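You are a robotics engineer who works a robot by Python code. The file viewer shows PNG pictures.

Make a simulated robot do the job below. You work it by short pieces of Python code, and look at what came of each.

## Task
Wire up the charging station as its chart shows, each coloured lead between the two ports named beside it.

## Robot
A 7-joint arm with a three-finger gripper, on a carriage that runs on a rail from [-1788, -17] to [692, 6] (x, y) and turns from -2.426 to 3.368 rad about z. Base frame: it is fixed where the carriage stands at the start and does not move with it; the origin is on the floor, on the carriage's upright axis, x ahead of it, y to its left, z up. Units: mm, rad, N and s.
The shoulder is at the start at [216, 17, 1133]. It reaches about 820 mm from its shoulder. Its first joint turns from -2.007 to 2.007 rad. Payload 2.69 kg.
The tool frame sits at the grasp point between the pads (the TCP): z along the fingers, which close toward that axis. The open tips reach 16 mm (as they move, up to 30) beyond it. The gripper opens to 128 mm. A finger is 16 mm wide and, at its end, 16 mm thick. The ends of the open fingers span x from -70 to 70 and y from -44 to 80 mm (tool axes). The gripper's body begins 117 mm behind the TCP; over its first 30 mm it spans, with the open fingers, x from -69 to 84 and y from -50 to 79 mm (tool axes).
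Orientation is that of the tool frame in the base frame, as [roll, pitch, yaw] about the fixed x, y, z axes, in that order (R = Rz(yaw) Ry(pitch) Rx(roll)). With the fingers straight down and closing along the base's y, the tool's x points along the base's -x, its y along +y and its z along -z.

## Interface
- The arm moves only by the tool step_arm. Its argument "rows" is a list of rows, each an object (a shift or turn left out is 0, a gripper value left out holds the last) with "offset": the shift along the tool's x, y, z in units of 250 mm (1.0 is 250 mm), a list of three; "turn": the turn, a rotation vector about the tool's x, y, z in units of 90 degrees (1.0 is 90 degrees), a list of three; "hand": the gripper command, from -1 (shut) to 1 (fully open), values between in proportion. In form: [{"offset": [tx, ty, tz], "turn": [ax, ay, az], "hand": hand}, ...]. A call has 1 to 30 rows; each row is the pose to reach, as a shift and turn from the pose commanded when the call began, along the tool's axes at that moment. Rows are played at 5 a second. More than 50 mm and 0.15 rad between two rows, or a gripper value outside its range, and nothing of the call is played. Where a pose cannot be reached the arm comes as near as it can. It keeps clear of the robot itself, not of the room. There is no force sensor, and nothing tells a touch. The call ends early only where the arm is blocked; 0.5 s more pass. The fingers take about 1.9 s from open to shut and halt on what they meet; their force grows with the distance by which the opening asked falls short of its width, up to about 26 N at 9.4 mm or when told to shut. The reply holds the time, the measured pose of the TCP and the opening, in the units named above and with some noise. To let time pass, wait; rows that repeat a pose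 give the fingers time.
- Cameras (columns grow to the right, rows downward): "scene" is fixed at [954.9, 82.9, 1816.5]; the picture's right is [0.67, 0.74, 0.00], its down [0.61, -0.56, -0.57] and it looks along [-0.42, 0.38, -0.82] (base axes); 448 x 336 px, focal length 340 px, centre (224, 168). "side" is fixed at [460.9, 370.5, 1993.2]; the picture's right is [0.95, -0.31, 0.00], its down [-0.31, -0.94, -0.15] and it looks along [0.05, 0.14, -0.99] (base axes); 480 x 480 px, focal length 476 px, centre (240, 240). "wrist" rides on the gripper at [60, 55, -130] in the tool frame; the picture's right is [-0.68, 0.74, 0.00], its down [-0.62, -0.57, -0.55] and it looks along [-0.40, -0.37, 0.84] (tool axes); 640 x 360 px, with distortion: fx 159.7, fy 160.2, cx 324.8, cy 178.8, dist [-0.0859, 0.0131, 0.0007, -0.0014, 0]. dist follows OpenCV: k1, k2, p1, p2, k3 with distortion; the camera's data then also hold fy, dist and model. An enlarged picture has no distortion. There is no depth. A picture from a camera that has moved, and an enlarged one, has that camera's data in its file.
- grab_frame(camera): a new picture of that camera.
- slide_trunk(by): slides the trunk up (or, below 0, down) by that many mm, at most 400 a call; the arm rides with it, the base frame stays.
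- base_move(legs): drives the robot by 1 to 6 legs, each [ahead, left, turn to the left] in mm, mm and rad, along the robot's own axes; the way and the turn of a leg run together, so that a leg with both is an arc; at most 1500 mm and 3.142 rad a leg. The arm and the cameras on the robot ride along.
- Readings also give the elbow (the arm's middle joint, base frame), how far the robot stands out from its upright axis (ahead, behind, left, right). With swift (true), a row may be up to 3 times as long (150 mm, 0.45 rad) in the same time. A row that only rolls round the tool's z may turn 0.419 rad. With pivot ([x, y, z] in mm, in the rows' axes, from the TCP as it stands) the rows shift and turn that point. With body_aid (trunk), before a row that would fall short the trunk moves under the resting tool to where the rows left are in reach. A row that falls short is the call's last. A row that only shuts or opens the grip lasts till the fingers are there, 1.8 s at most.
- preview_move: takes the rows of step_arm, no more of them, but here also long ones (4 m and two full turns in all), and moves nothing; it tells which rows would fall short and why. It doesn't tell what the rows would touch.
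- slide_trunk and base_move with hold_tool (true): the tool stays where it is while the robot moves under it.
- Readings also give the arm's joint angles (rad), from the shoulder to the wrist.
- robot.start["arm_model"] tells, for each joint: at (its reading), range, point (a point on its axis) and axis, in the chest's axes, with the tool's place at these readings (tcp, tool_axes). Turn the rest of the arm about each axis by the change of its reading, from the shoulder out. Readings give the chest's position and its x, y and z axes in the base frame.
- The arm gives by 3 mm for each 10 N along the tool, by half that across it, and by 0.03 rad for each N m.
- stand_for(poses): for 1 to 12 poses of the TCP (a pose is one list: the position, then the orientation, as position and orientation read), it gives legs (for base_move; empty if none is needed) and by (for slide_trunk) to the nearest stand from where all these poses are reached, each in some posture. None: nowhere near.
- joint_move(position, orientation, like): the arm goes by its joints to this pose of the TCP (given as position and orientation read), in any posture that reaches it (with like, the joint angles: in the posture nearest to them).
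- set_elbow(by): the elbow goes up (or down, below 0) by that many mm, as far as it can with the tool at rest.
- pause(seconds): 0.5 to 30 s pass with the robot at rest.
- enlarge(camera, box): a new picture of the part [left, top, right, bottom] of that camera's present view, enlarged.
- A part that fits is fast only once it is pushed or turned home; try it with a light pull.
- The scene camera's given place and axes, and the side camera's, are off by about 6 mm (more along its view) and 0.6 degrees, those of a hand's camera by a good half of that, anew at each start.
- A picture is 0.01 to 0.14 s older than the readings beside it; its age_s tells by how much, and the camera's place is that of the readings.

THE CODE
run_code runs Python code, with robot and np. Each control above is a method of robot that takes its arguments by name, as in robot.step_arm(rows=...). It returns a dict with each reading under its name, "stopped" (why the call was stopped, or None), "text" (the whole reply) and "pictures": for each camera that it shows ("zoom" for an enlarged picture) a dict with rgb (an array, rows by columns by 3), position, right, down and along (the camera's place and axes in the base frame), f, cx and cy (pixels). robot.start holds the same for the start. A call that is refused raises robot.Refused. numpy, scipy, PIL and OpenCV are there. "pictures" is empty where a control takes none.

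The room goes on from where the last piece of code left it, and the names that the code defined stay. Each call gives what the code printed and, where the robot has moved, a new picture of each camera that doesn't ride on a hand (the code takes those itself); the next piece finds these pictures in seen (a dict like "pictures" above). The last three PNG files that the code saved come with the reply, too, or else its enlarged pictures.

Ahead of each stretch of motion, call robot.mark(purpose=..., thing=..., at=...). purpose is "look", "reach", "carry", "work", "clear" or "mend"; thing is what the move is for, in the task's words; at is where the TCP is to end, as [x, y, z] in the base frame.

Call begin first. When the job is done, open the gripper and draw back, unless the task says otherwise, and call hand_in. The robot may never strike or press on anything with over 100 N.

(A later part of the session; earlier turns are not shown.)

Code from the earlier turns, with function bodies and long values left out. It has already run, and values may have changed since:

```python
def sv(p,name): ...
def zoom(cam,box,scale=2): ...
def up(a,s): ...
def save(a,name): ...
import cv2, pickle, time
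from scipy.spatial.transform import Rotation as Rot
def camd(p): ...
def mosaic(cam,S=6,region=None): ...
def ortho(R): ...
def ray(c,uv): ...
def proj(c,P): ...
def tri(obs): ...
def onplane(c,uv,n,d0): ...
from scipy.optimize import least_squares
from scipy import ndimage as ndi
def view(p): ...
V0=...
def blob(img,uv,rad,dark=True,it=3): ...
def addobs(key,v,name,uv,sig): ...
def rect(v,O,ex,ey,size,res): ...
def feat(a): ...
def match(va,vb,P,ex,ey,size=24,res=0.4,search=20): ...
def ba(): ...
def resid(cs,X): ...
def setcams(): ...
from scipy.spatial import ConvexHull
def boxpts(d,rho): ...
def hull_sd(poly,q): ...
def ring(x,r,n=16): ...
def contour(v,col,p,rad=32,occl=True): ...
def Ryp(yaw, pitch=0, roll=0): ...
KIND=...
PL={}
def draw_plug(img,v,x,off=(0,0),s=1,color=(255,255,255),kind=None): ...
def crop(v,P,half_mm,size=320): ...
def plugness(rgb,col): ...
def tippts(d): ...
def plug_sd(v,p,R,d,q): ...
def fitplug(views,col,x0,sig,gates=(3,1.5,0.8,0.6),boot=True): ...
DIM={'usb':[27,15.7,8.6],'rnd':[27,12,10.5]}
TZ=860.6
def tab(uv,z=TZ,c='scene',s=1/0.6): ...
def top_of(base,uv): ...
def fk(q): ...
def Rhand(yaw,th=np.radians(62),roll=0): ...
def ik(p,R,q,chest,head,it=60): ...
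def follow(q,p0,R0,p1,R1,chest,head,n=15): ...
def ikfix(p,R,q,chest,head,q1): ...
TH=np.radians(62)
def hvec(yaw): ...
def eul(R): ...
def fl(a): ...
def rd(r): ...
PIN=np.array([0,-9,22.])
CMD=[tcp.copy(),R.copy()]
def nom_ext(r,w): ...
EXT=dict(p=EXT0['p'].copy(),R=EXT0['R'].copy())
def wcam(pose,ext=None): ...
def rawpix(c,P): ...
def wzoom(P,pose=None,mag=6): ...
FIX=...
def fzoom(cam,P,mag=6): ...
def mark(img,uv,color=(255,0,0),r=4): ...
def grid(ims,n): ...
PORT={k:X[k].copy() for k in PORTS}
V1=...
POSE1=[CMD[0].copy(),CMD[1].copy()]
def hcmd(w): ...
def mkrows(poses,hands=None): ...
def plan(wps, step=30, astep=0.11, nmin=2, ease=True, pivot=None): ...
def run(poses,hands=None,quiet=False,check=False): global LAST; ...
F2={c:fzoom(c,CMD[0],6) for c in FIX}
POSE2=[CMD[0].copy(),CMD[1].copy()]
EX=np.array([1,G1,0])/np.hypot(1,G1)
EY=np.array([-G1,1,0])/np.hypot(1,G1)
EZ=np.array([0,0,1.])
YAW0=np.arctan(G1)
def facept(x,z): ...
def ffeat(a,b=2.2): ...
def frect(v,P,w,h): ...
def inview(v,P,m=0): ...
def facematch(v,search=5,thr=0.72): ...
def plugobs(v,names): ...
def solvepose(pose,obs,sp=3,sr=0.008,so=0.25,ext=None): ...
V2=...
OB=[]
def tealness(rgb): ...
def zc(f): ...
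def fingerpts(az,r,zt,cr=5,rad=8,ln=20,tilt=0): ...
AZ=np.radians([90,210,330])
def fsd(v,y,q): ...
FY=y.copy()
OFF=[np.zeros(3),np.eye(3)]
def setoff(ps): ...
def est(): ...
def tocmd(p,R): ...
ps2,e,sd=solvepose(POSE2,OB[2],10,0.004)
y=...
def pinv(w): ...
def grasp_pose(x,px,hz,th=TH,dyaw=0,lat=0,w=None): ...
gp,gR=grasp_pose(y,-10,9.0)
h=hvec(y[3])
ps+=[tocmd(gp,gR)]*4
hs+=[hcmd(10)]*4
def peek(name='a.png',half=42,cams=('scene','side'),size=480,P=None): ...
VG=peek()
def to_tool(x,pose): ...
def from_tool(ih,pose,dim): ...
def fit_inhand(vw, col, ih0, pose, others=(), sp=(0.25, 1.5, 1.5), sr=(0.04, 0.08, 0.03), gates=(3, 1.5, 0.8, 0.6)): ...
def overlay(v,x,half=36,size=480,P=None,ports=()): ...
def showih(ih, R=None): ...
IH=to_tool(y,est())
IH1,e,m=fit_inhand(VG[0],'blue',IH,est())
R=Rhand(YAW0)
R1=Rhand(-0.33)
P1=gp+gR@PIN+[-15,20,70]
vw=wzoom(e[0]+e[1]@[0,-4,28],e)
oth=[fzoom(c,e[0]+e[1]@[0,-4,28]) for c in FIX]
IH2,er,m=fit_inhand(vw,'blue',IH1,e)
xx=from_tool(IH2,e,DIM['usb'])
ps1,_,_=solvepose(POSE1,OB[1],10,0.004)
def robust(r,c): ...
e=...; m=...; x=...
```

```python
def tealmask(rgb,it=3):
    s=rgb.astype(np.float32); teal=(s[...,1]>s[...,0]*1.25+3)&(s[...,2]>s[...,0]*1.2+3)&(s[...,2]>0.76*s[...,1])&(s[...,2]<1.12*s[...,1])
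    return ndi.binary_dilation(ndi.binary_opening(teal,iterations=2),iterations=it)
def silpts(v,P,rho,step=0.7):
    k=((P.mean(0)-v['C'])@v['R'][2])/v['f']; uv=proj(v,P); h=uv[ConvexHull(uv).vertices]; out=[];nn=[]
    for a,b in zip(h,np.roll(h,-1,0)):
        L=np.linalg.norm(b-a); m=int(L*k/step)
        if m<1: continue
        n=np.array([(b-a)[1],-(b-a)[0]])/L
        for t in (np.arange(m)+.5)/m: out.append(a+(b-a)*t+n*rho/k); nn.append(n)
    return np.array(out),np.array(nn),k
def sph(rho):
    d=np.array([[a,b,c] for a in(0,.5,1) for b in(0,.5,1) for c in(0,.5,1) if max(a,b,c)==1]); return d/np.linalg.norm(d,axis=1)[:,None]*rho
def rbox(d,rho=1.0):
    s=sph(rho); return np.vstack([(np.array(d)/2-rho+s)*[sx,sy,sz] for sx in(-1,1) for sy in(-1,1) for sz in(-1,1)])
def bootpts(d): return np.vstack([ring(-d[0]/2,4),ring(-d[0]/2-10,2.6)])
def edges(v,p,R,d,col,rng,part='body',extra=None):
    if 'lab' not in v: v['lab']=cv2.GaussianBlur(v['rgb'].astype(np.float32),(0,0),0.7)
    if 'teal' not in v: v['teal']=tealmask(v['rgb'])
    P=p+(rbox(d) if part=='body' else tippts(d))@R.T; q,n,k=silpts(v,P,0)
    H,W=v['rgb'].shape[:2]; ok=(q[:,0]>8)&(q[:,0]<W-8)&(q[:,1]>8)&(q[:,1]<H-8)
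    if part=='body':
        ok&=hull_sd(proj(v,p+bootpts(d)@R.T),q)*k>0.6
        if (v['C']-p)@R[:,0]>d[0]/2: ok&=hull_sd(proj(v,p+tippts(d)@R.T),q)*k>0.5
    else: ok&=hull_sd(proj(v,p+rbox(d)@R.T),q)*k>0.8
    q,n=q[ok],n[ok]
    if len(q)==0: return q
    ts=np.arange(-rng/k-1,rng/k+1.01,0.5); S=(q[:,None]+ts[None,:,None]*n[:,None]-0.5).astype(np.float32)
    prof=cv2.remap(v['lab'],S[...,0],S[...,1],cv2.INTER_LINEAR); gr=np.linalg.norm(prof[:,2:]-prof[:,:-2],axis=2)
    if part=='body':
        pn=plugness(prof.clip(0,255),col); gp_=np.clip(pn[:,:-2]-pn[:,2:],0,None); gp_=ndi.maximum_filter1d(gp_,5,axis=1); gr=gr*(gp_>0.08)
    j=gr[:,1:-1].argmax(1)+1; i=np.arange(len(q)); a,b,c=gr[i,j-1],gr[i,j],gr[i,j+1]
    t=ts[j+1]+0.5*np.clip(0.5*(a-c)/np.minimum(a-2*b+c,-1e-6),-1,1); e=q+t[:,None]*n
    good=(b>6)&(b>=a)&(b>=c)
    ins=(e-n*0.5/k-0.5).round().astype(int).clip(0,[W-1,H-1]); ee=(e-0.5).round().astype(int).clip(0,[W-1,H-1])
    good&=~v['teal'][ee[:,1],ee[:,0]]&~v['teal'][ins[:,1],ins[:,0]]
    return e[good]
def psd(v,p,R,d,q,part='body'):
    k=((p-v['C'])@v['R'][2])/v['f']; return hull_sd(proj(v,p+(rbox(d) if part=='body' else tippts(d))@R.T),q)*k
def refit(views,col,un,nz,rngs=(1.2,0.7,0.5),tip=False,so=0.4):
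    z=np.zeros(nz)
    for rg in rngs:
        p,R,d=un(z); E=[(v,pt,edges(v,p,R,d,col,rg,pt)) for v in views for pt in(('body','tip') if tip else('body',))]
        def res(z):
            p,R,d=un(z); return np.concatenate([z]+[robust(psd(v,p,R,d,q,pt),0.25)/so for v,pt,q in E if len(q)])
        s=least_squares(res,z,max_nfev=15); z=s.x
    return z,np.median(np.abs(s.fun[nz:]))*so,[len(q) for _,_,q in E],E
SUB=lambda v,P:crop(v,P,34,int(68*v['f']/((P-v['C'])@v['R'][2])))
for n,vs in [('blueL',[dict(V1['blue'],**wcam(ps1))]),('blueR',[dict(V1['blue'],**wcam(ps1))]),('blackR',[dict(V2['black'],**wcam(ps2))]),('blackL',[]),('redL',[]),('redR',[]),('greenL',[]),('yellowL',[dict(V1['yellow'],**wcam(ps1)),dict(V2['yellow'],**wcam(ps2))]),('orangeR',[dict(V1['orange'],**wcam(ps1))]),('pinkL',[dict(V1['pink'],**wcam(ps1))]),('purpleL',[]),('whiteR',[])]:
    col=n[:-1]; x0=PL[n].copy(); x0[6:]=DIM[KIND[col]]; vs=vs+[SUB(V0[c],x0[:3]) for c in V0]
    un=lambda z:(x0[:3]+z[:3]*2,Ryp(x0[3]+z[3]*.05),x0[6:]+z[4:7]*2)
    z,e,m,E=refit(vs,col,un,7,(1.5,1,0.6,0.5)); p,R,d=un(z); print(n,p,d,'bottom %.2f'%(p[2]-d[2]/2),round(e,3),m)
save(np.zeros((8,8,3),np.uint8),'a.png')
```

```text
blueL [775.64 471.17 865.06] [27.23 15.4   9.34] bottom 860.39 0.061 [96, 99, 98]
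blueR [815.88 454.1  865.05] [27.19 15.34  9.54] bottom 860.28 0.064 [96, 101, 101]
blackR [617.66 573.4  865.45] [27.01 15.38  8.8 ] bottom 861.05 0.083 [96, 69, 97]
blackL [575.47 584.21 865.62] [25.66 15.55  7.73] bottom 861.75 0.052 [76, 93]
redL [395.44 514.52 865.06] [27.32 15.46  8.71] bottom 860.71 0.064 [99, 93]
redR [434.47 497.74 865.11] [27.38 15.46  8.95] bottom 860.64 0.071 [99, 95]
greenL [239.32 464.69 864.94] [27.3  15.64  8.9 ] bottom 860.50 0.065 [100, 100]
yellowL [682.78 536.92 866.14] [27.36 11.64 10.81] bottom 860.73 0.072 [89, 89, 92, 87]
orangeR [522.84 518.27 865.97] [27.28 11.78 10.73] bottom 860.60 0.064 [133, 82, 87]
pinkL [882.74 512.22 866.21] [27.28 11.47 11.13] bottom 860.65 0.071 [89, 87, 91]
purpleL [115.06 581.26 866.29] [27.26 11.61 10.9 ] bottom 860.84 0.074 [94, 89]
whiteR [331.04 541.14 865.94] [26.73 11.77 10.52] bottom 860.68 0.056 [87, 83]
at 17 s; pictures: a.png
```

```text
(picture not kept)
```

```python
DIM={'usb':[27.3,15.45,9.0],'rnd':[27.3,11.6,10.9]}
def fit_ih(vw,col,ih0,pose,others=(),sp=(0.15,1.2,1.2),sr=(0.02,0.06,0.03),rngs=(2.5,1.5,0.8,0.5),tip=False):
    dim=np.array(DIM[KIND[col]],float); sp=np.array(sp); sr=np.array(sr); P=pose[0]+pose[1]@ih0[0]
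    views=[SUB(v,P) for v in [dict(vw,**wcam(pose))]+list(others)]
    def ih(z): return ih0[0]+z[:3]*sp, ih0[1]@Rot.from_rotvec(z[3:]*sr).as_matrix()
    def un(z):
        p,R=ih(z); return pose[0]+pose[1]@p,pose[1]@R,dim
    z,e,m,E=refit(views,col,un,6,rngs,tip); return ih(z),e,m
def tipof(ih,pose,col,s=8.6): return pose[0]+pose[1]@(ih[0]+ih[1][:,0]*(DIM[KIND[col]][0]/2+s))
IHa,er,m=fit_ih(VG[0],'blue',IH,est()); print(showih(IHa),er,m)
IHb,er,m=fit_ih(vw,'blue',IH,e_:=est()); print(showih(IHb),er,m)
IHc,er,m=fit_ih(vw,'blue',IH,e_,sp=(2,2,2)); print(showih(IHc),er,m)
xx=from_tool(IHb,e_,DIM['usb']); save(grid([overlay(v,xx,30) for v in [vw]+oth],3),'a.png')
```

```text
inhand rel PIN [-0.02  9.41 -5.44] ypr [ 0.16 -1.   -0.05] 0.04262714723006478 [58]
inhand rel PIN [-0.01  9.41 -5.47] ypr [-0.02 -0.82  0.  ] 0.03218716206983249 [57]
inhand rel PIN [ 0.01  9.45 -5.52] ypr [ 0.02 -0.7   0.02] 0.03408519132594639 [57]
at 17 s; pictures: a.png
```

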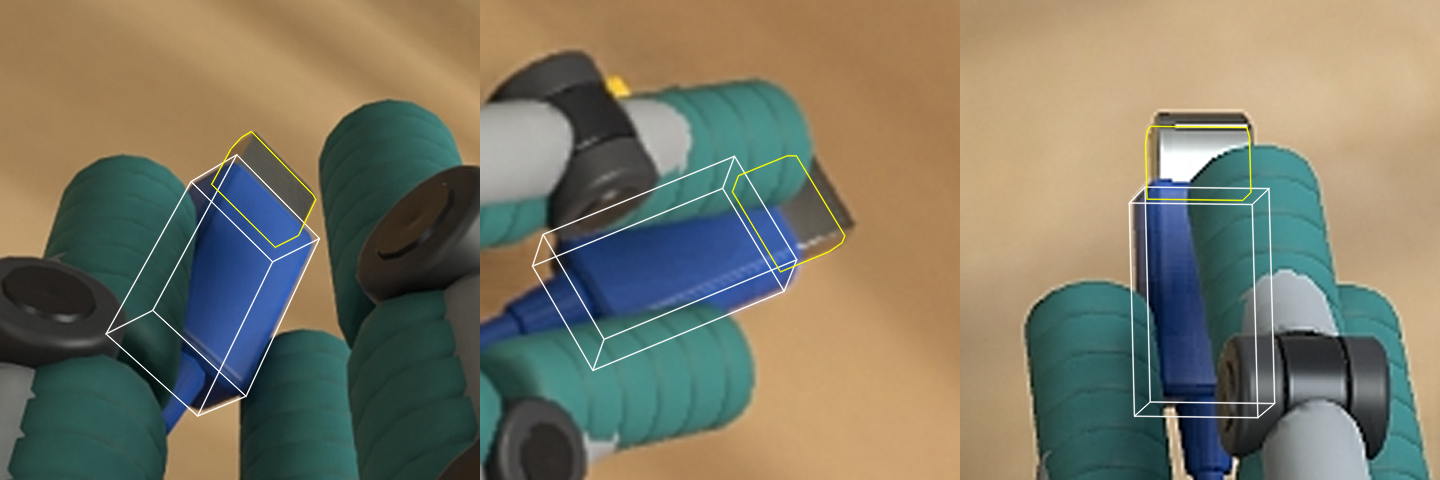

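```python
IH=IHb; COL='blue'
def port_pose(port,ih,gap,roll=0,dx=0,dz=0,yaw=0,pitch=0):
    # tool pose (world model) with the plug on the port's axis and its body's front face `gap` from the panel
    Rp=Ryp(YAW0+yaw,pitch,roll); P=PORT[port]+EX*dx+EZ*dz-EY*(gap-8.6)-Rp[:,0]*(8.6+27.3/2)
    R=Rp@ih[1].T; return P-R@ih[0],R
tp,tR=port_pose('BRUSH',IH,21); pin=tp+tR@PIN
def wp(P,yaw,th=TH): R=Rhand(yaw,th); return tocmd(np.array(P,float)-R@PIN,R)
robot.mark(purpose='carry',thing='blue lead, first plug, to BRUSH IN',at=fl(port_pose('BRUSH',IH,0)[0]))
ps=plan([wp([640,560,975],-0.15),wp([430,610,955],0),wp(pin+[8,-8,25],0.01),tocmd(tp,tR)],step=30); print(len(ps))
t=robot.preview_move(rows=mkrows(ps))['text']; print(t)
if 'every row' in t: run(ps)
def register(P,extra=(),sp=2.5,sr=0.006,thr=0.72,show=False):
    e=est(); vs=[wzoom(P+EX*a+EZ*b,e,m) for a,b,m in [(-12,8,5),(-70,15,3.2)]+list(extra)]
    for it in range(2):
        ob=[]
        for v in vs: ob+=facematch(dict(v,**wcam(e)),6 if it==0 else 2.4,thr)
        e,er,sd=solvepose(est(),ob,sp,sr)
        keep=[o for o,a in zip(ob,er) if a<0.8]; e,er,sd=solvepose(est(),keep,sp,sr)
    d=e[0]-est()[0]; setoff(e); print('reg',len(keep),'of',len(ob),'shift',d,'OFF',OFF[0],(Rot.from_matrix(OFF[1]).as_rotvec()*1000).round(),'med %.2f'%np.median(er),'sd',sd)
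    return [dict(v,**wcam(e)) for v in vs]
def state(port,name='a.png',fixed=('scene','side'),reg=True,**kw):
    global IH
    vs=register(PORT[port]) if reg else None; e=est(); P=e[0]+e[1]@IH[0]; vw=wzoom(P+e[1]@IH[1][:,0]*8,e)
    IH,er,m=fit_ih(vw,COL,IH,e,**kw); xx=from_tool(IH,e,DIM[KIND[COL]]); d=tipof(IH,e,COL)-PORT[port]
    print(showih(IH),'fit %.2f'%er,m); print('tip-port: side %.2f up %.2f; body gap %.2f; ypr'%(d@EX,d[2],8.6-d@EY),np.degrees(xx[3:6]-[YAW0,0,0]))
    if name:
        save(grid([overlay(v,xx,32,440,ports=[port],P=tipof(IH,e,COL,-2)) for v in [vw]+[fzoom(c,P) for c in fixed]],1+len(fixed)),name)
    return d
state('BRUSH')
```

```text
18
every row is in reach
t 21.7 err [-0.08 -0.35 -0.63] mrad [-0. -1.  5.] w 19.2 q [-0.883, -0.529, 1.028, 2.381, 0.335, -1.627, 2.009]
reg 11 of 11 shift [ 2.69 -2.71  0.86] OFF [ 0.02 -3.5   0.45] [-1.  4.  6.] med 0.10 sd [0.33 0.34 0.38]
inhand rel PIN [-0.02  9.54 -5.48] ypr [-0.35 -1.01 -0.11] fit 0.04 [48]
tip-port: side 2.59 up 0.71; body gap 23.65; ypr [-0.16 -0.27  0.01]
at 23 s; pictures: scene, side, a.png
```

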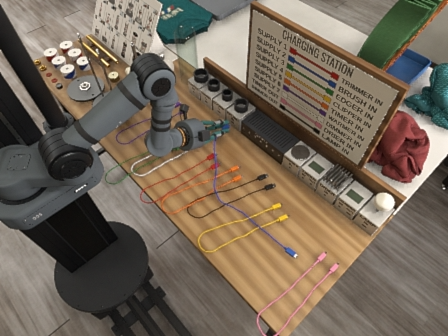

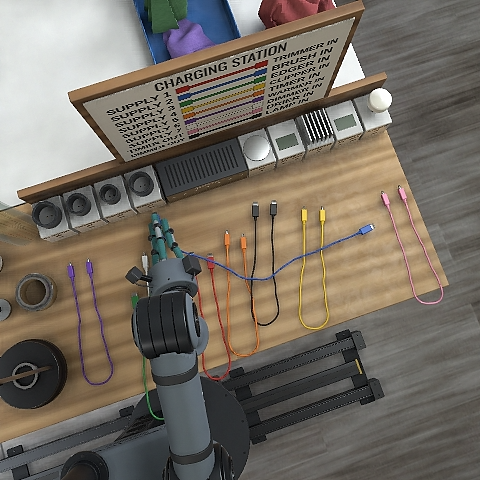

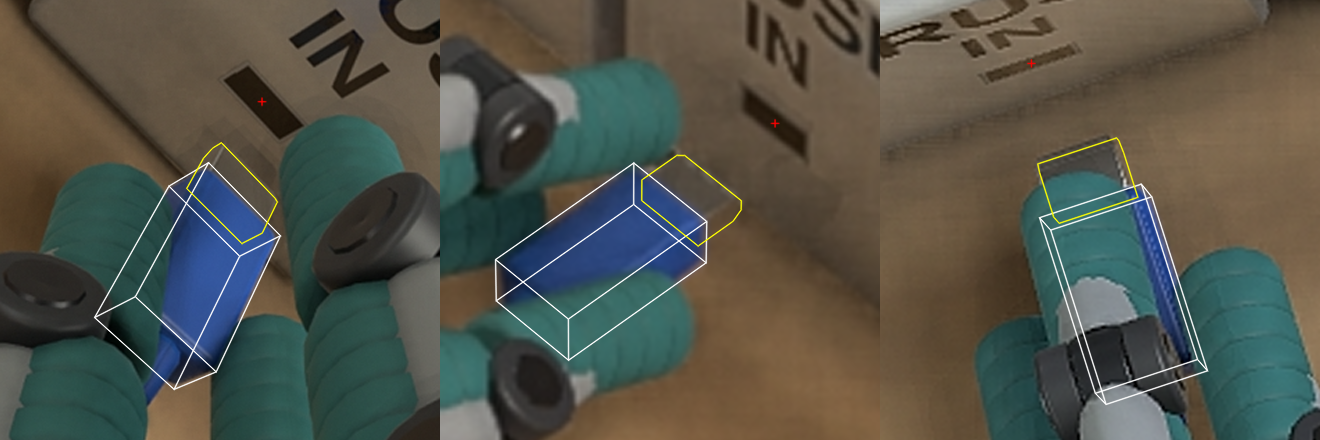

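```python
def fingerfit(views,pose,w,gates=(2.5,1.2,0.6),sp=3):
    r=w/2+7.95; FP=[fingerpts(az,r,30,2.9,7.67,tilt=-0.02) for az in AZ]
    views=[SUB(v,pose[0]+pose[1]@[0,0,20]) for v in views]; QQ=[zc(tealness(v['rgb'])-0.5) for v in views]
    def fsd(v,y,q):
        out=[];far=[]
        for F in FP:
            P=pose[0]+y+F@pose[1].T; k=((P.mean(0)-v['C'])@v['R'][2])/v['f']; uv=proj(v,P); out.append(hull_sd(uv,q)*k); far.append(hull_sd(uv[:24],q)*k)
        out=np.array(out); return out[np.abs(out).argmin(0),np.arange(len(q))],np.min(far,0)
    y=np.zeros(3)
    for gt in gates:
        S=[]
        for v,q in zip(views,QQ):
            d,far=fsd(v,y,q); S.append(q[(np.abs(d)<gt)&(far>1.5)][::2])
        s=least_squares(lambda y:np.concatenate([robust(fsd(v,y,q)[0],gt/3)/0.5 for v,q in zip(views,S) if len(q)]+[y/sp]),y,max_nfev=15); y=s.x
    return y,[len(q) for q in S]
e=est(); P=e[0]+e[1]@[0,0,22]; fv=[fzoom(c,P) for c in FIX]; vw=wzoom(P,e)
print('fixed',fingerfit(fv,e,19.2)); print('scene',fingerfit(fv[:1],e,19.2)); print('side',fingerfit(fv[1:],e,19.2)); print('wrist',fingerfit([vw],e,19.2,sp=.5)); print('all',fingerfit(fv+[vw],e,19.2))
ims=[]
for v in [vw]+fv:
    v=crop(v,P,36,440); im=v['rgb'].copy()
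    for az in AZ:
        uv=proj(v,e[0]+fingerpts(az,17.55,30,2.9,7.67,tilt=-.02)@e[1].T); h_=uv[ConvexHull(uv).vertices]; cv2.polylines(im,[((h_-.5)*16).astype(np.int32)],True,(255,255,0),1,cv2.LINE_AA,4)
    ims.append(im)
save(grid(ims,3),'a.png')
```

```text
fixed (array([-0.34, -0.06, -0.17]), [84, 171])
scene (array([-0.16, -0.21,  0.05]), [85])
side (array([ 0.2 , -1.26,  4.73]), [170])
wrist (array([-0.15, -0.56,  0.11]), [251])
all (array([-0.11, -0.27, -0.05]), [87, 172, 246])
at 25 s; pictures: a.png
```

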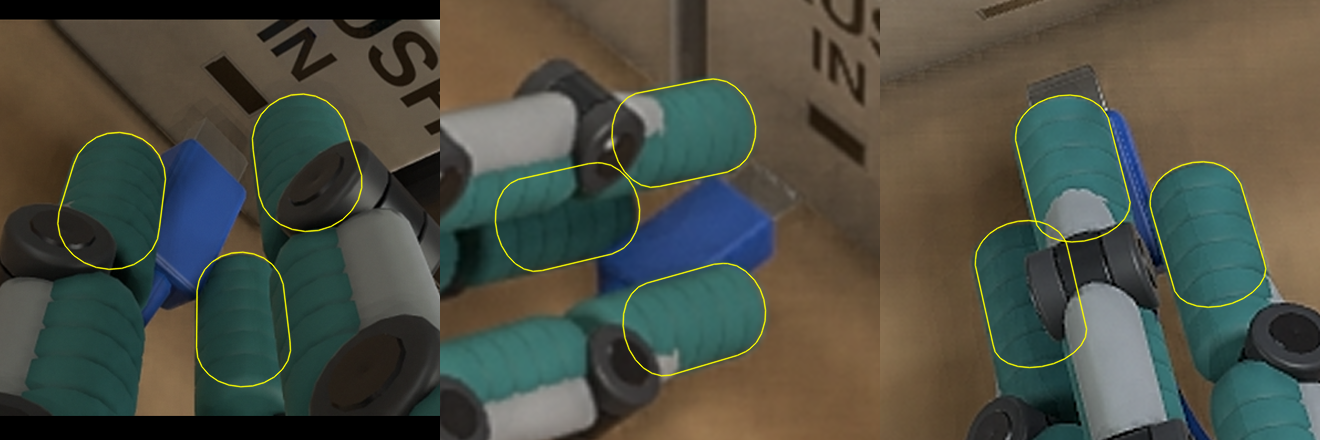

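```python
for oth,nm in [(fv,'all'),(fv[1:],'w+side'),(fv[:1],'w+scene')]:
    ih,er,m=fit_ih(vw,COL,IH,e,oth,sp=(1.5,1.5,1.5),sr=(0.05,0.06,0.05)); print(nm,showih(ih),er,m,tipof(ih,e,COL)-PORT['BRUSH'])
ih,er,m=fit_ih(vw,COL,IH,e,fv,sp=(1.5,1.5,1.5),sr=(0.05,0.06,0.05))
xx=from_tool(ih,e,DIM['usb']); ims=[]
for v in [vw]+fv:
    cv=crop(v,xx[:3]+EY*4,22,480); cv['rgb']=(255*(cv['rgb']/255.)**0.6).astype(np.uint8); ims.append(cv['rgb'].copy())
for v in [vw]+fv:
    v=dict(v,rgb=(255*(v['rgb']/255.)**0.6).astype(np.uint8)); ims.append(overlay(v,xx,22,480,P=xx[:3]+EY*4))
save(grid(ims,3),'a.png')
```

```text
all inhand rel PIN [ 0.06  9.69 -5.65] ypr [ 0.54 -0.15  0.19] 0.10688153765110907 [49, 47, 20] [  2.5  -14.86   0.88]
w+side inhand rel PIN [-0.11  9.38 -5.26] ypr [-0.25 -1.3  -0.28] 0.047328654721680366 [48, 19] [  2.64 -15.18   0.81]
w+scene inhand rel PIN [ 0.09  9.72 -5.66] ypr [ 0.27 -0.19 -0.75] 0.09859708130693509 [49, 46] [  2.63 -14.83   0.85]
at 25 s; pictures: a.png
```

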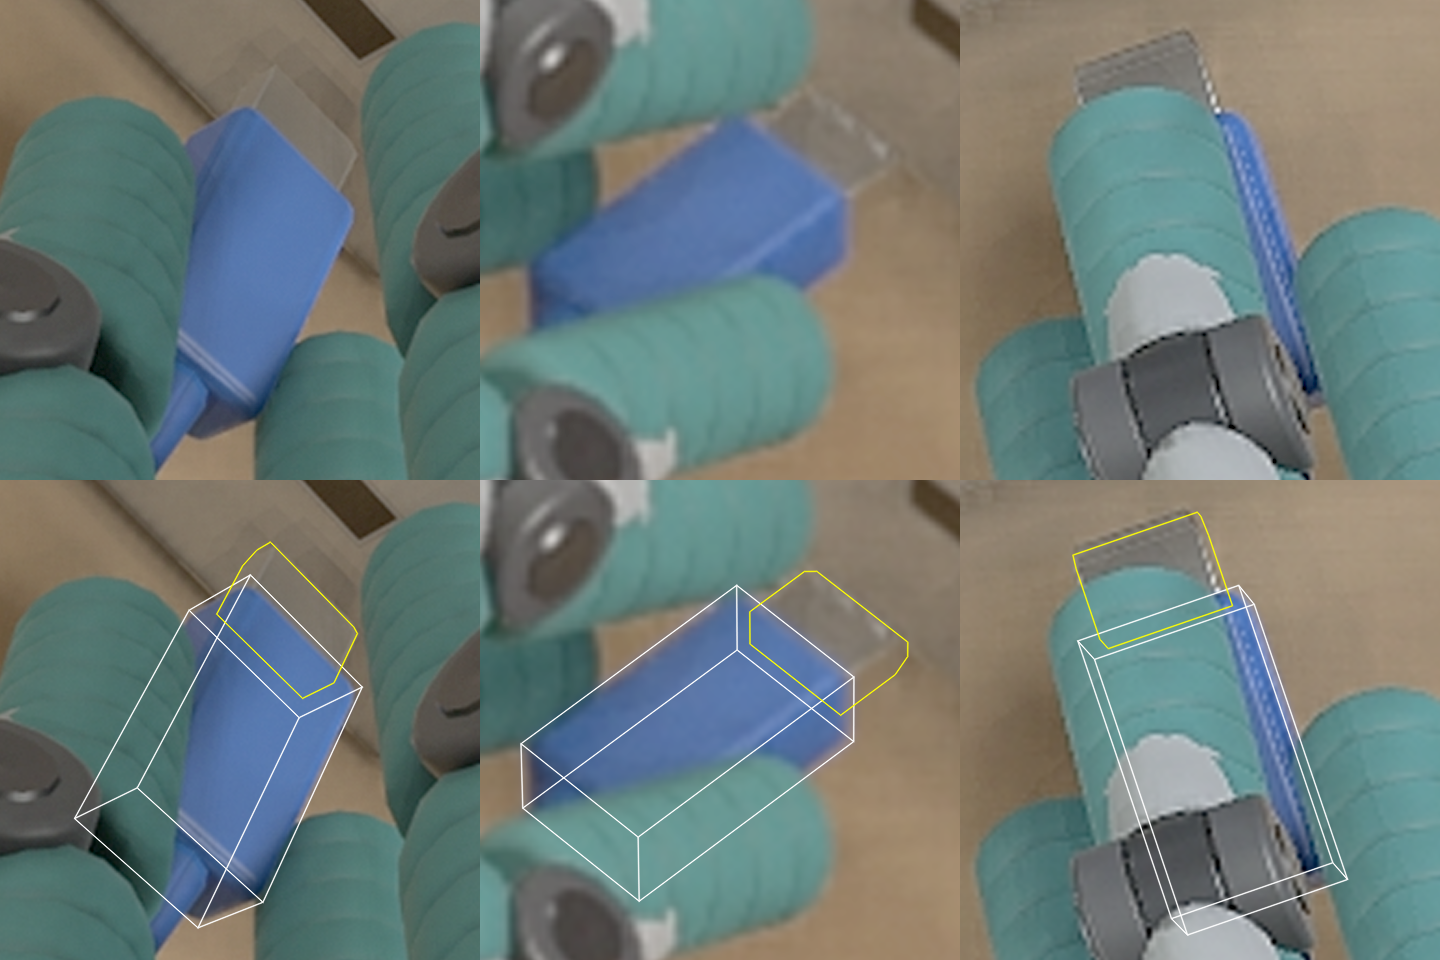

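```python
def goto_gap(port,gap,step=6,nmin=3,quiet=False,**kw):
    tp,tR=port_pose(port,IH,gap,**kw); return run(plan([tocmd(tp,tR)],step=step,nmin=nmin),quiet=quiet)
goto_gap('BRUSH',10.8,dx=0.2)
d=state('BRUSH')
```

```text
t 27.8 err [ 0.73  1.15 -0.4 ] mrad [-7. -1.  2.] w 19.2 q [-0.899, -0.52, 1.028, 2.332, 0.312, -1.56, 1.993]
reg 10 of 10 shift [ 0.9   0.68 -0.39] OFF [ 0.92 -2.82  0.07] [-7.  7.  6.] med 0.13 sd [0.26 0.34 0.36]
inhand rel PIN [-0.02  9.55 -5.41] ypr [-0.21 -1.47 -0.27] fit 0.06 [49]
tip-port: side 0.99 up -0.76; body gap 10.26; ypr [ 0.13 -0.78 -0.  ]
at 29 s; pictures: scene, side, a.png
```

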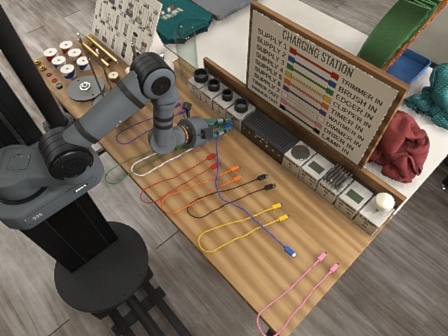

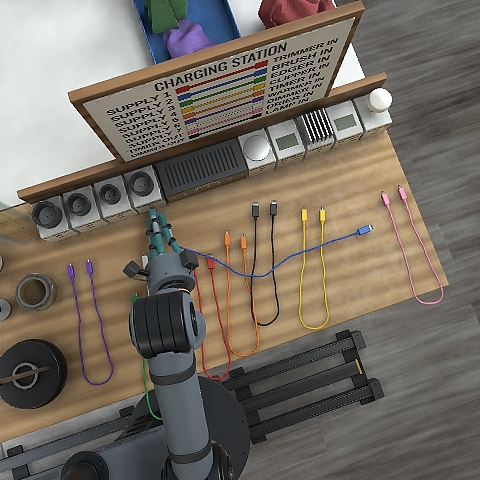

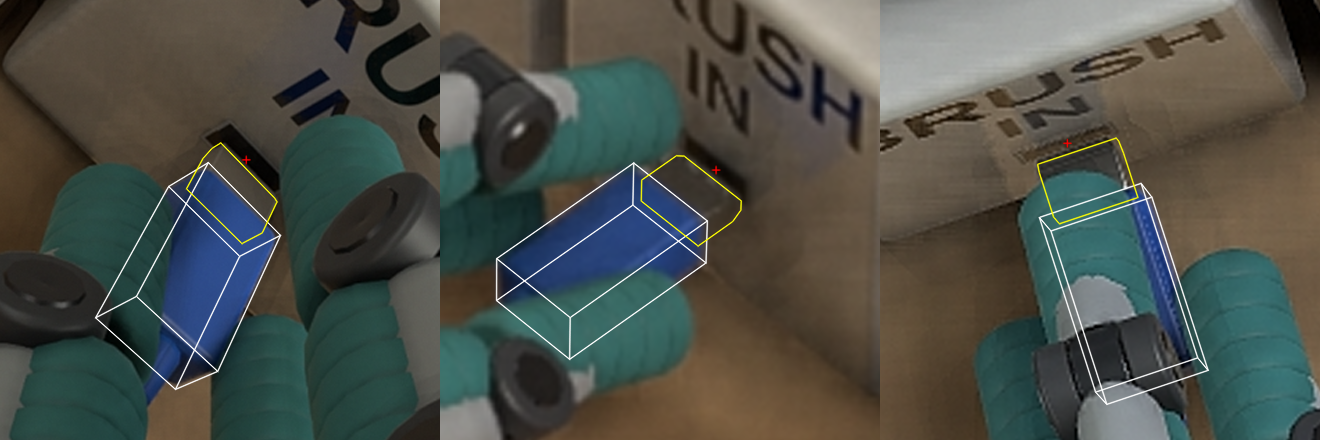

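```python
def push(port,gaps,**kw):
    return run([tocmd(*port_pose(port,IH,gp_,**kw)) for gp_ in gaps])
robot.mark(purpose='work',thing='blue lead, first plug, into BRUSH IN',at=fl(port_pose('BRUSH',IH,0)[0]))
push('BRUSH',[9.8,8.6,6.5,4,1.5,-0.5,-2],dx=0.1)
OFFs=[OFF[0].copy(),OFF[1].copy()]
d=state('BRUSH')
```

```text
t 30.5 err [ 0.47 -5.68  0.39] mrad [-10.   0.   3.] w 19.2 q [-0.904, -0.518, 1.035, 2.302, 0.307, -1.543, 1.991]
reg 7 of 7 shift [ 0.29 -5.48  0.74] OFF [ 1.21 -8.3   0.81] [-8.  8.  9.] med 0.07 sd [0.25 0.4  0.38]
inhand rel PIN [-0.03  9.35 -5.55] ypr [-0.17 -2.81 -0.31] fit 0.04 [48]
tip-port: side 0.14 up -0.00; body gap 3.72; ypr [ 0.22 -1.43  0.  ]
at 31 s; pictures: scene, side, a.png
```

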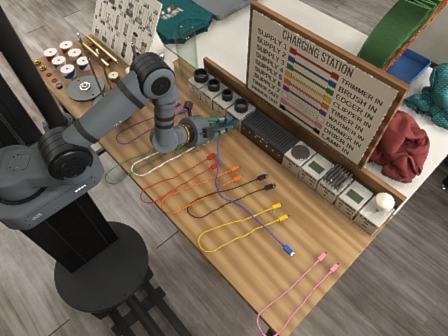

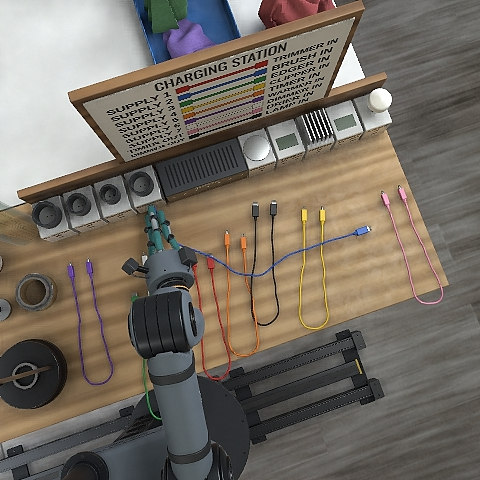

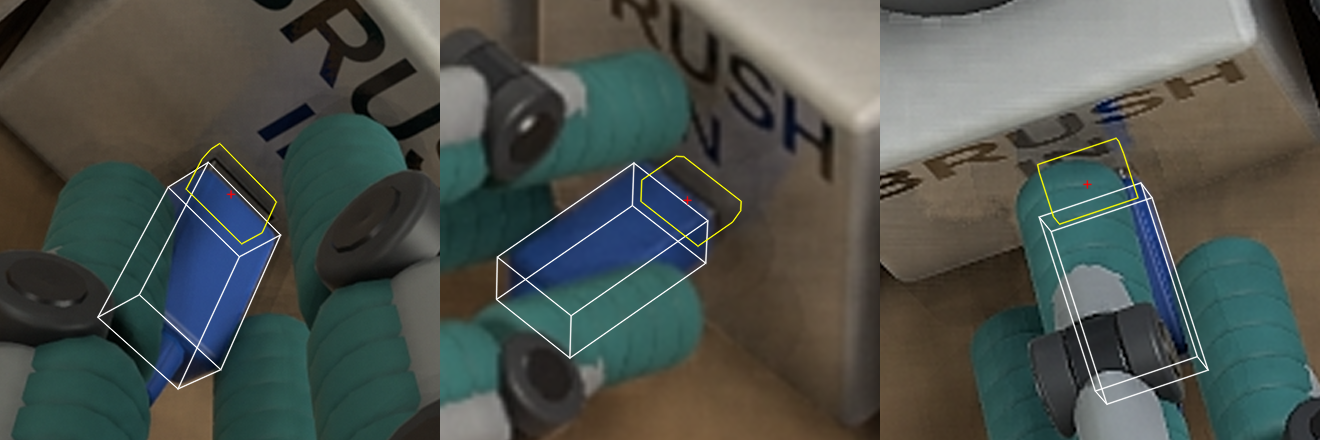

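```python
d=state('BRUSH',name=None)
e=est(); P=PORT['BRUSH']; fv=[fzoom(c,P) for c in FIX]; vw=wzoom(P,e)
print(fingerfit(fv,e,19.2))
def bright(v,gm=0.6): return dict(v,rgb=(255*(v['rgb']/255.)**gm).astype(np.uint8))
save(grid([bright(crop(v,P-EY*4+EZ*6,24,500))['rgb'] for v in [vw]+fv],3),'a.png')
th=e[0]+fingerpts(AZ[0],17.55,30,2.9,8)@e[1].T; print('thumb gap',-((th-P)@EY).max())
```

```text
reg 7 of 7 shift [0.01 1.52 0.07] OFF [ 1.21 -6.78  0.87] [-9.  9.  9.] med 0.05 sd [0.24 0.39 0.37]
inhand rel PIN [-0.03  9.34 -5.47] ypr [-0.18 -3.14 -0.21] fit 0.03 [47]
tip-port: side 0.12 up -0.03; body gap 2.23; ypr [ 0.23 -1.81  0.17]
(array([-0.46, -0.16, -0.21]), [85, 169])
thumb gap 3.6825679908724753
at 34 s; pictures: a.png
```

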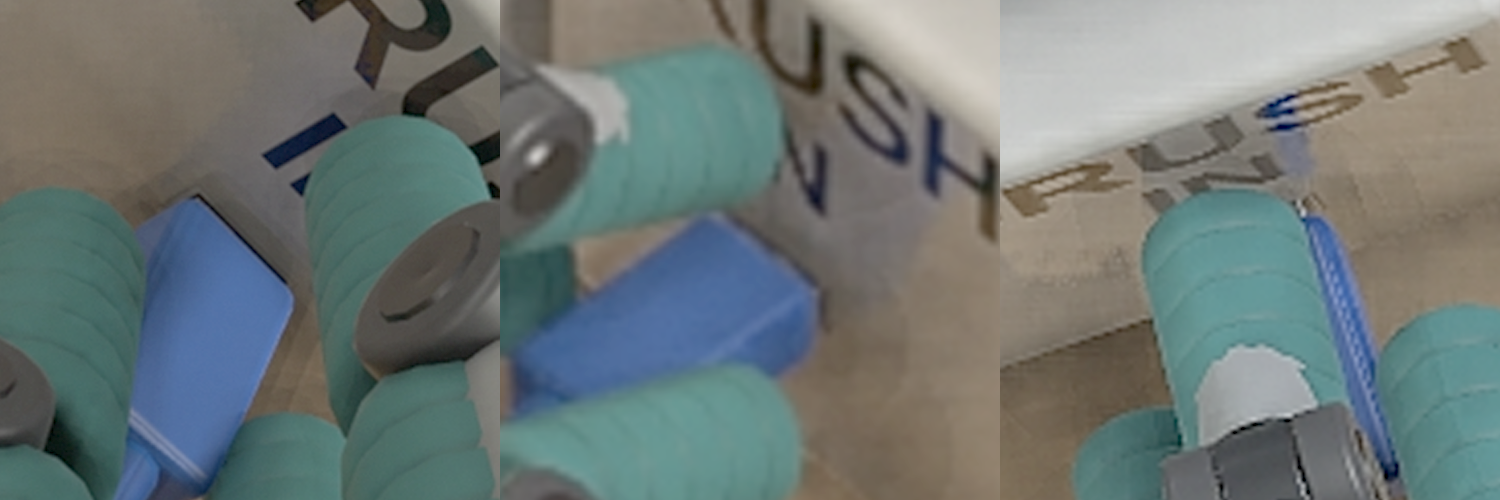

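```python
def shift(d,n=2,hand=None,quiet=False):
    p,R=CMD[0].copy(),CMD[1].copy(); ps=[(p+np.array(d)*(i+1)/n,R) for i in range(n)]; return run(ps,None if hand is None else [hand]*n,quiet=quiet)
shift(EY*3.5,2)
time.sleep(0.8)
d=state('BRUSH',name=None)
e=est(); fv=[fzoom(c,P) for c in FIX]; vw=wzoom(P,e)
print(fingerfit(fv,e,19.2))
save(grid([bright(crop(v,P-EY*4+EZ*6,24,500))['rgb'] for v in [vw]+fv],3),'a.png')
```

```text
t 37.2 err [ 1.71 -6.68  0.19] mrad [-7.  1.  4.] w 19.2 q [-0.906, -0.515, 1.035, 2.288, 0.298, -1.529, 1.988]
reg 6 of 6 shift [ 0.15 -1.26 -0.01] OFF [ 1.37 -8.03  0.86] [-10.  10.  10.] med 0.07 sd [0.24 0.51 0.44]
inhand rel PIN [-0.03  9.19 -5.4 ] ypr [-0.38 -2.69 -0.28] fit 0.03 [50]
tip-port: side 0.28 up 0.17; body gap 0.15; ypr [ 0.08 -1.4   0.16]
(array([-0.43, -0.25, -0.17]), [82, 165])
at 39 s; pictures: scene, side, a.png
```

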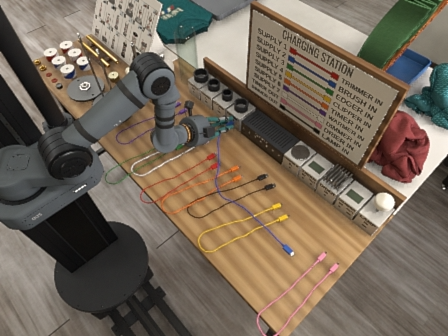

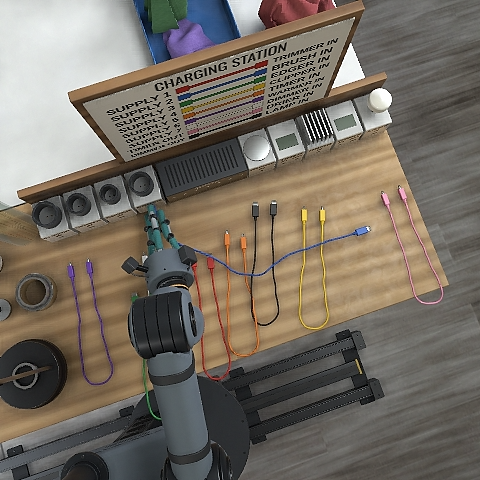

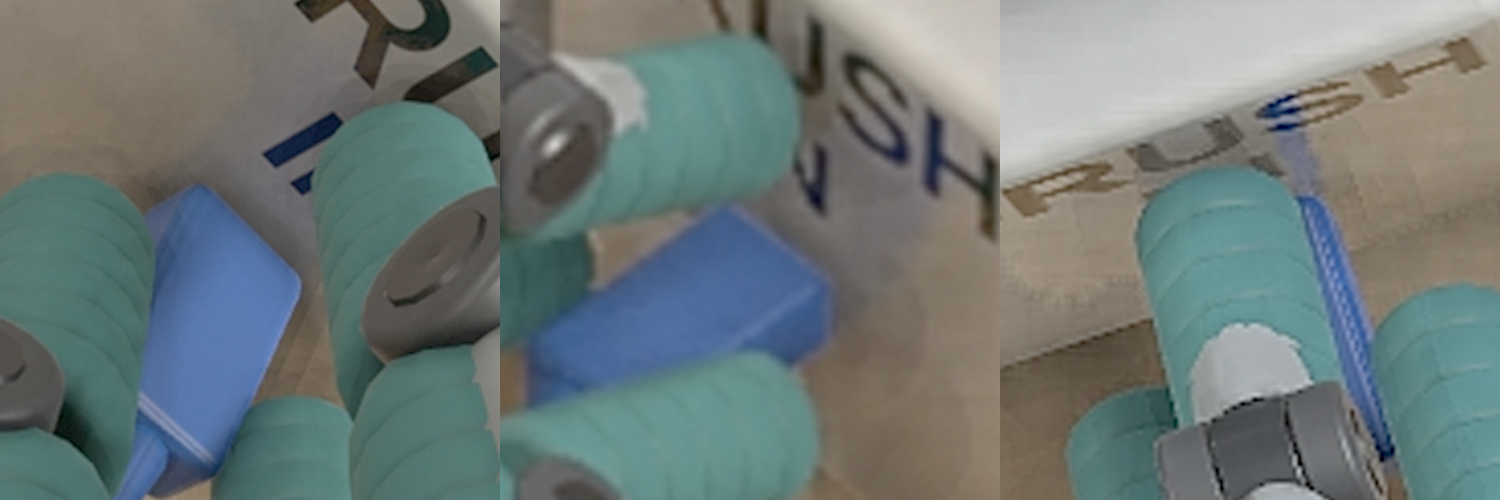

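```python
OFF[0]=OFF[0]+EY*7.2
shift(-EY*7.4,3)
time.sleep(0.6)
d=state('BRUSH',name=None)
save(grid([bright(crop(v,P-EY*4+EZ*6,24,400))['rgb'] for v in [wzoom(P,est())]+[fzoom(c,P) for c in FIX]],3),'a.png')
```

```text
t 42.0 err [ 1.42  0.52 -0.21] mrad [ 1. -1.  3.] w 19.2 q [-0.904, -0.522, 1.044, 2.297, 0.318, -1.562, 1.997]
reg 6 of 6 shift [-0.02  0.   -0.2 ] OFF [ 1.26 -0.83  0.66] [-9.  9. 11.] med 0.09 sd [0.24 0.51 0.44]
inhand rel PIN [-0.03  9.21 -5.37] ypr [-0.39 -2.74 -0.39] fit 0.04 [50]
tip-port: side 0.24 up 0.02; body gap 0.32; ypr [ 0.11 -1.4   0.02]
at 44 s; pictures: scene, side, a.png
```

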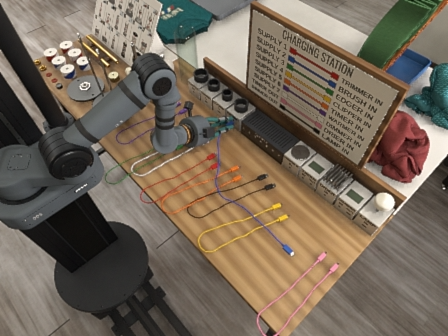

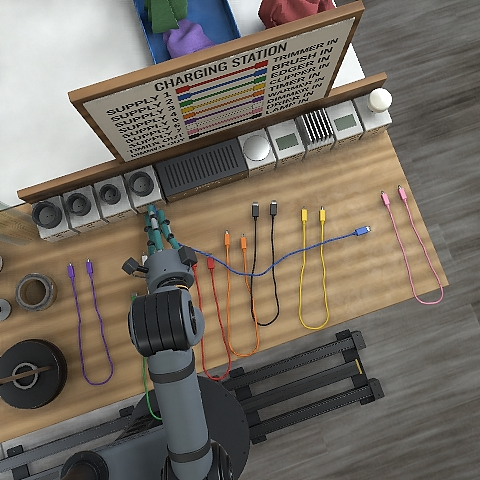

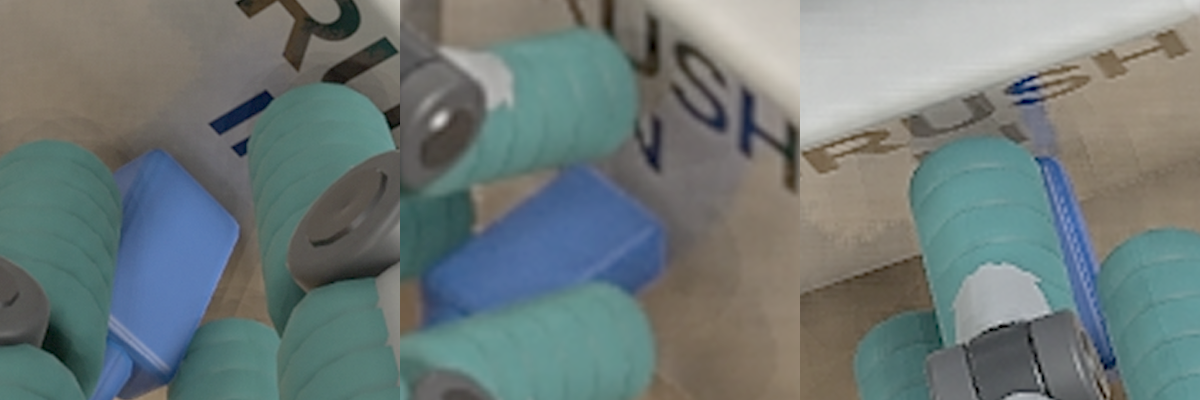

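```python
def coarse(col,P,cam='side',half=60):
    v=fzoom(cam,np.array([P[0],P[1],TZ+8]),6 if cam=='side' else 5); res=0.4
    A=rect(v,[P[0]-half,P[1]+half,TZ+7],[1,0,0],[0,-1,0],(2*half,2*half),res); m=ndi.binary_fill_holes(ndi.binary_closing(plugness(A,col)>0.5,iterations=2))
    dt=ndi.distance_transform_edt(m)*res; lab,n=ndi.label(dt>4.3); out=[]
    for k in range(1,n+1):
        j,i=np.nonzero(lab==k)
        if len(j)*res*res<25: continue
        xy=np.c_[P[0]-half+(i+.5)*res,P[1]+half-(j+.5)*res]; c=xy.mean(0); u=np.linalg.svd(xy-c,full_matrices=False)[2][0]
        def cov(s): 
            pts=np.array([c+s*u*t+np.array([-u[1],u[0]])*b for t in np.arange(24,34) for b in np.arange(-5,6)]); ii=((pts[:,0]-P[0]+half)/res).astype(int).clip(0,m.shape[1]-1); jj=((P[1]+half-pts[:,1])/res).astype(int).clip(0,m.shape[0]-1); return m[jj,ii].mean()
        if cov(1)>cov(-1): u=-u
        out.append((np.linalg.norm(c-np.array(P[:2])),c,np.arctan2(-u[0],u[1])))
    out.sort(key=lambda a:a[0]); return out
def locate(col,P,yaw=None,cams=('scene','side'),name=None,tilt=0.01,zs=0.4):
    d=np.array(DIM[KIND[col]],float)
    if yaw is None:
        o=coarse(col,P,cams[-1])[0]; P,yaw=o[1],o[2]
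    x0=np.r_[P[:2],TZ+d[2]/2,yaw,0,0,d]; vs=[SUB(fzoom(c,x0[:3]),x0[:3]) for c in cams]
    x0=fitplug(vs,col,x0,[3,3,.05,.2,.001,.001,.01,.01,.01],gates=(3,1.5))[0]; x0[2]=TZ+d[2]/2
    un=lambda z:(x0[:3]+z[:3]*[2,2,zs],Ryp(x0[3]+z[3]*.08,z[4]*tilt,z[5]*tilt),d)
    z,e,m,E=refit(vs,col,un,6,(2,1.2,0.7,0.5)); x=np.r_[un(z)[0],x0[3]+z[3]*.08,z[4]*tilt,z[5]*tilt,d]
    print(col,'at',x[:3],'ypr',np.degrees(x[3:6]),'fit %.2f'%e,m)
    if name: save(grid([overlay(v,x,30,360,P=x[:3]) for v in vs],2),name)
    return x
def sidexy(u,v,z=None): return onplane(FIX['side'],(u,v),[0,0,1],z or TZ+7)
xb=locate('blue',sidexy(366,229),name='a.png')
```

```text
blue at [801.68 457.49 865.41] ypr [-90.02   0.02  -0.28] fit 0.06 [84, 97]
at 46 s; pictures: a.png
```

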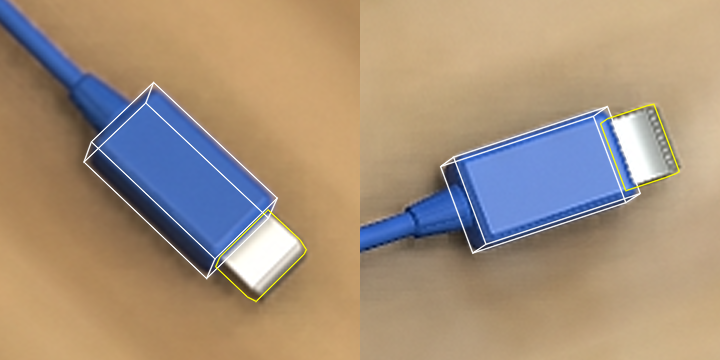

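```python
def wopen(width,margin): return (width+2*margin+16)/np.sqrt(3)*2-16
def hover_pose(gp,gR,yaw):
    h=hvec(yaw); return gp-h*16+np.cross(EZ,h)*8+EZ*24,gR
def leave(next_wps,wrel,wnext=None,side=0,step=30,free_off=None,check=True):
    # open, rise off the plug and flow on through the given waypoints (commanded frame)
    p,R=CMD[0].copy(),CMD[1].copy()
    first=[(p+EX*side*0.4,R),(p+EZ*5-EY*2+EX*side,R),(p+EZ*15-EY*8+EX*side,R)]
    CMD[0],CMD[1]=first[-1]
    rest=plan([(p+EZ*36-EY*24+EX*side,R)]+next_wps,step=step)
    CMD[0],CMD[1]=p,R
    ps=first+rest; hs=[hcmd(wrel)]*4+[hcmd(wnext or wrel)]*(len(ps)-4)
    if check:
        t=robot.preview_move(rows=mkrows(ps[:30],hs[:30]))['text']
        if 'every row' not in t: print(t); return None
    if len(ps)>30:
        run(ps[:30],hs[:30]); return run(ps[30:],hs[30:])
    return run(ps,hs)
OFF[0]=np.array([-2.5,-0.5,0.]); OFF[1]=Rot.from_rotvec([0,0.002,0.004]).as_matrix()
gp,gR=grasp_pose(xb,-10,9.3); hp=hover_pose(gp,gR,xb[3])
robot.mark(purpose='reach',thing='blue lead, second plug',at=fl(gp))
r=leave([wp([520,570,960],-0.6),wp([720,485,935],-1.4),tocmd(*hp)],26)
```

```text
t 51.1 err [ 1.48 -0.3  -1.04] mrad [-0. -4.  3.] w 26.2 q [-0.789, -0.279, 1.133, 1.595, 1.614, -1.091, 1.407]
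at 51 s; pictures: scene, side
```

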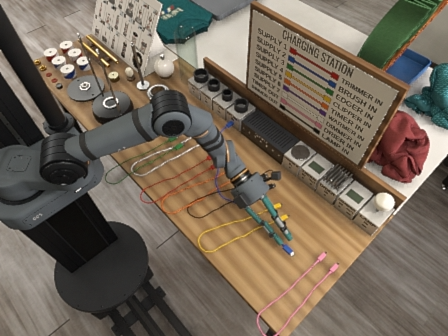

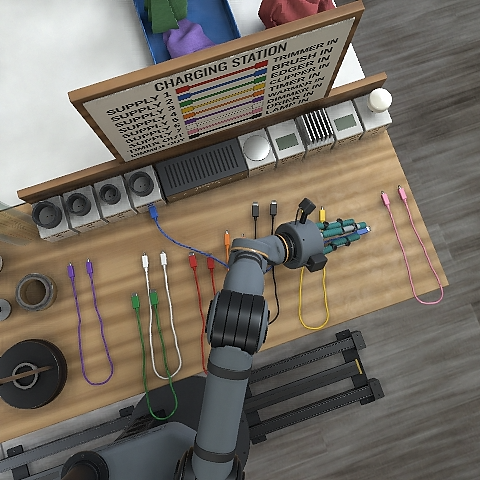

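```python
def hover_reg(col,x,w,name='a.png',face=None,cams=('scene','side')):
    time.sleep(0.4)
    e=est(); P=e[0]+e[1]@[0,0,20]; fv=[fzoom(c,(P+x[:3])/2) for c in cams]
    if face is not None: register(face); e=est()
    y,m=fingerfit(fv,e,w,gates=(4,2.5,1.2,0.6),sp=2.5 if face is None else 0.5); e=[e[0]+y,e[1]]; print('fingers',y,m)
    vw=wzoom(x[:3],e); d=x[6:]
    # plug seen from the wrist: only its offset across the line of sight
    vs=[SUB(vw,x[:3])]
    un=lambda z:(x[:3]+z[:3]*[2,2,.05],Ryp(x[3]+z[3]*.02,x[4],x[5]),d)
    z,er,m,E=refit(vs,col,un,4,(2.5,1.5,0.8,0.5)); x2=x.copy(); x2[:3]=un(z)[0]; x2[3]+=z[3]*.02
    print('plug by wrist - by fixed',x2[:3]-x[:3],'yaw %.2f'%np.degrees(x2[3]-x[3]),'fit %.2f'%er,m)
    setoff(e); print('OFF',OFF[0])
    if name: save(grid([overlay(v,x2,32,360,P=x2[:3]) for v in [vw]+fv],3),name)
    return x2
xb2=hover_reg('blue',xb,26.2)
```

```text
fingers [ 0.22 -0.83  1.36] [156, 170]
plug by wrist - by fixed [-0.2  -0.03 -0.  ] yaw 0.04 fit 0.03 [57]
OFF [-2.28 -1.33  1.36]
at 51 s; pictures: a.png
```

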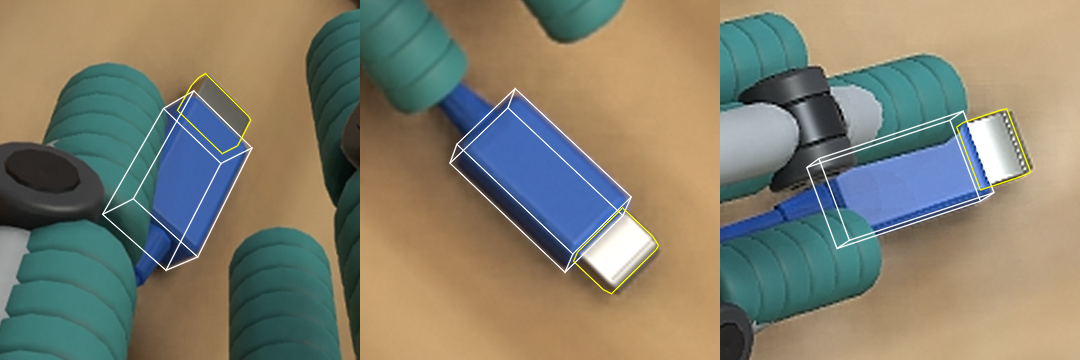

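```python
def grasp(col,x,px,hz,wpre,th=TH,dyaw=0,lat=0,w=None,wsq=None,name=None):
    global IH,COL
    COL=col; gp,gR=grasp_pose(x,px,hz,th,dyaw,lat,w); h=hvec(x[3]+dyaw); wd=w or x[7]
    ps=plan([tocmd(gp+EZ*12-h*2,gR),tocmd(gp+EZ*1.2,gR)],step=9); hs=[None]*len(ps)
    wsq=wsq or wopen(wd,0)-11
    ps+=[tocmd(gp,gR)]*2; hs+=[hcmd(wsq)]*2
    r=run(ps,hs); print('expected width %.1f'%(wopen(wd,0)-1.2))
    e=est(); IH=to_tool(x,e); IH=(np.array([IH[0][0] if dyaw else 0,IH[0][1],IH[0][2]]),IH[1]); vw=wzoom(e[0]+e[1]@IH[0],e)
    IH,er,m=fit_ih(vw,col,IH,e,sp=(0.5 if dyaw else 0.15,1.2,1.2)); print(showih(IH),'fit %.2f'%er,m)
    if name: save(overlay(vw,from_tool(IH,e,x[6:]),30,400),name)
    return r
def carry(port,wps,gap=13,step=30,lift=18,check=True,**kw):
    tp,tR=port_pose(port,IH,gap,**kw); p,R=CMD[0].copy(),CMD[1].copy()
    ps=plan([(p+EZ*lift,R)]+wps+[tocmd(tp-EY*12+EZ*12,tR),tocmd(tp-EY*4,tR)],step=step)+[tocmd(tp-EY*1.5,tR),tocmd(tp,tR)]
    if check:
        t=robot.preview_move(rows=mkrows(ps[:30]))['text']
        if 'every row' not in t: print(t); return None
    if len(ps)>30: run(ps[:30]); ps=ps[30:]
    r=run(ps); time.sleep(0.5); return r
r=grasp('blue',xb2,-10,9.3,26)
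if 18<r['grip_width']<21:
    OFF[0]=np.array([0.3,-2.5,0.3]); OFF[1]=Rot.from_rotvec([-0.004,0.005,0.006]).as_matrix()
    robot.mark(purpose='carry',thing='blue lead, second plug, to SUPPLY 2',at=fl(port_pose('S2',IH,0)[0]))
    if carry('S2',[wp([715,545,965],-1.0),wp([570,605,995],-0.35),wp([450,615,945],0)],gap=14): state('S2')
```

```text
t 52.6 err [0.71 0.92 1.62] mrad [-0. -7.  4.] w 19.5 q [-0.768, -0.269, 1.218, 1.527, 1.564, -1.087, 1.435]
expected width 19.1
inhand rel PIN [-0.01  9.91 -5.25] ypr [-0.87  0.05 -0.12] fit 0.04 [54]
t 57.6 err [ 0.93 -0.13 -0.08] mrad [ 4.  2. -1.] w 19.4 q [-0.391, -0.934, 1.042, 2.037, 0.063, -1.208, 1.92]
reg 10 of 10 shift [0.38 0.35 0.74] OFF [ 0.68 -2.15  1.04] [-2.  6.  3.] med 0.10 sd [0.3  0.3  0.37]
inhand rel PIN [ 0.    9.89 -4.85] ypr [-1.76 -0.75 -0.11] fit 0.05 [54]
tip-port: side 0.89 up 0.90; body gap 13.64; ypr [-1.08 -0.72  0.05]
at 59 s; pictures: scene, side, a.png
```

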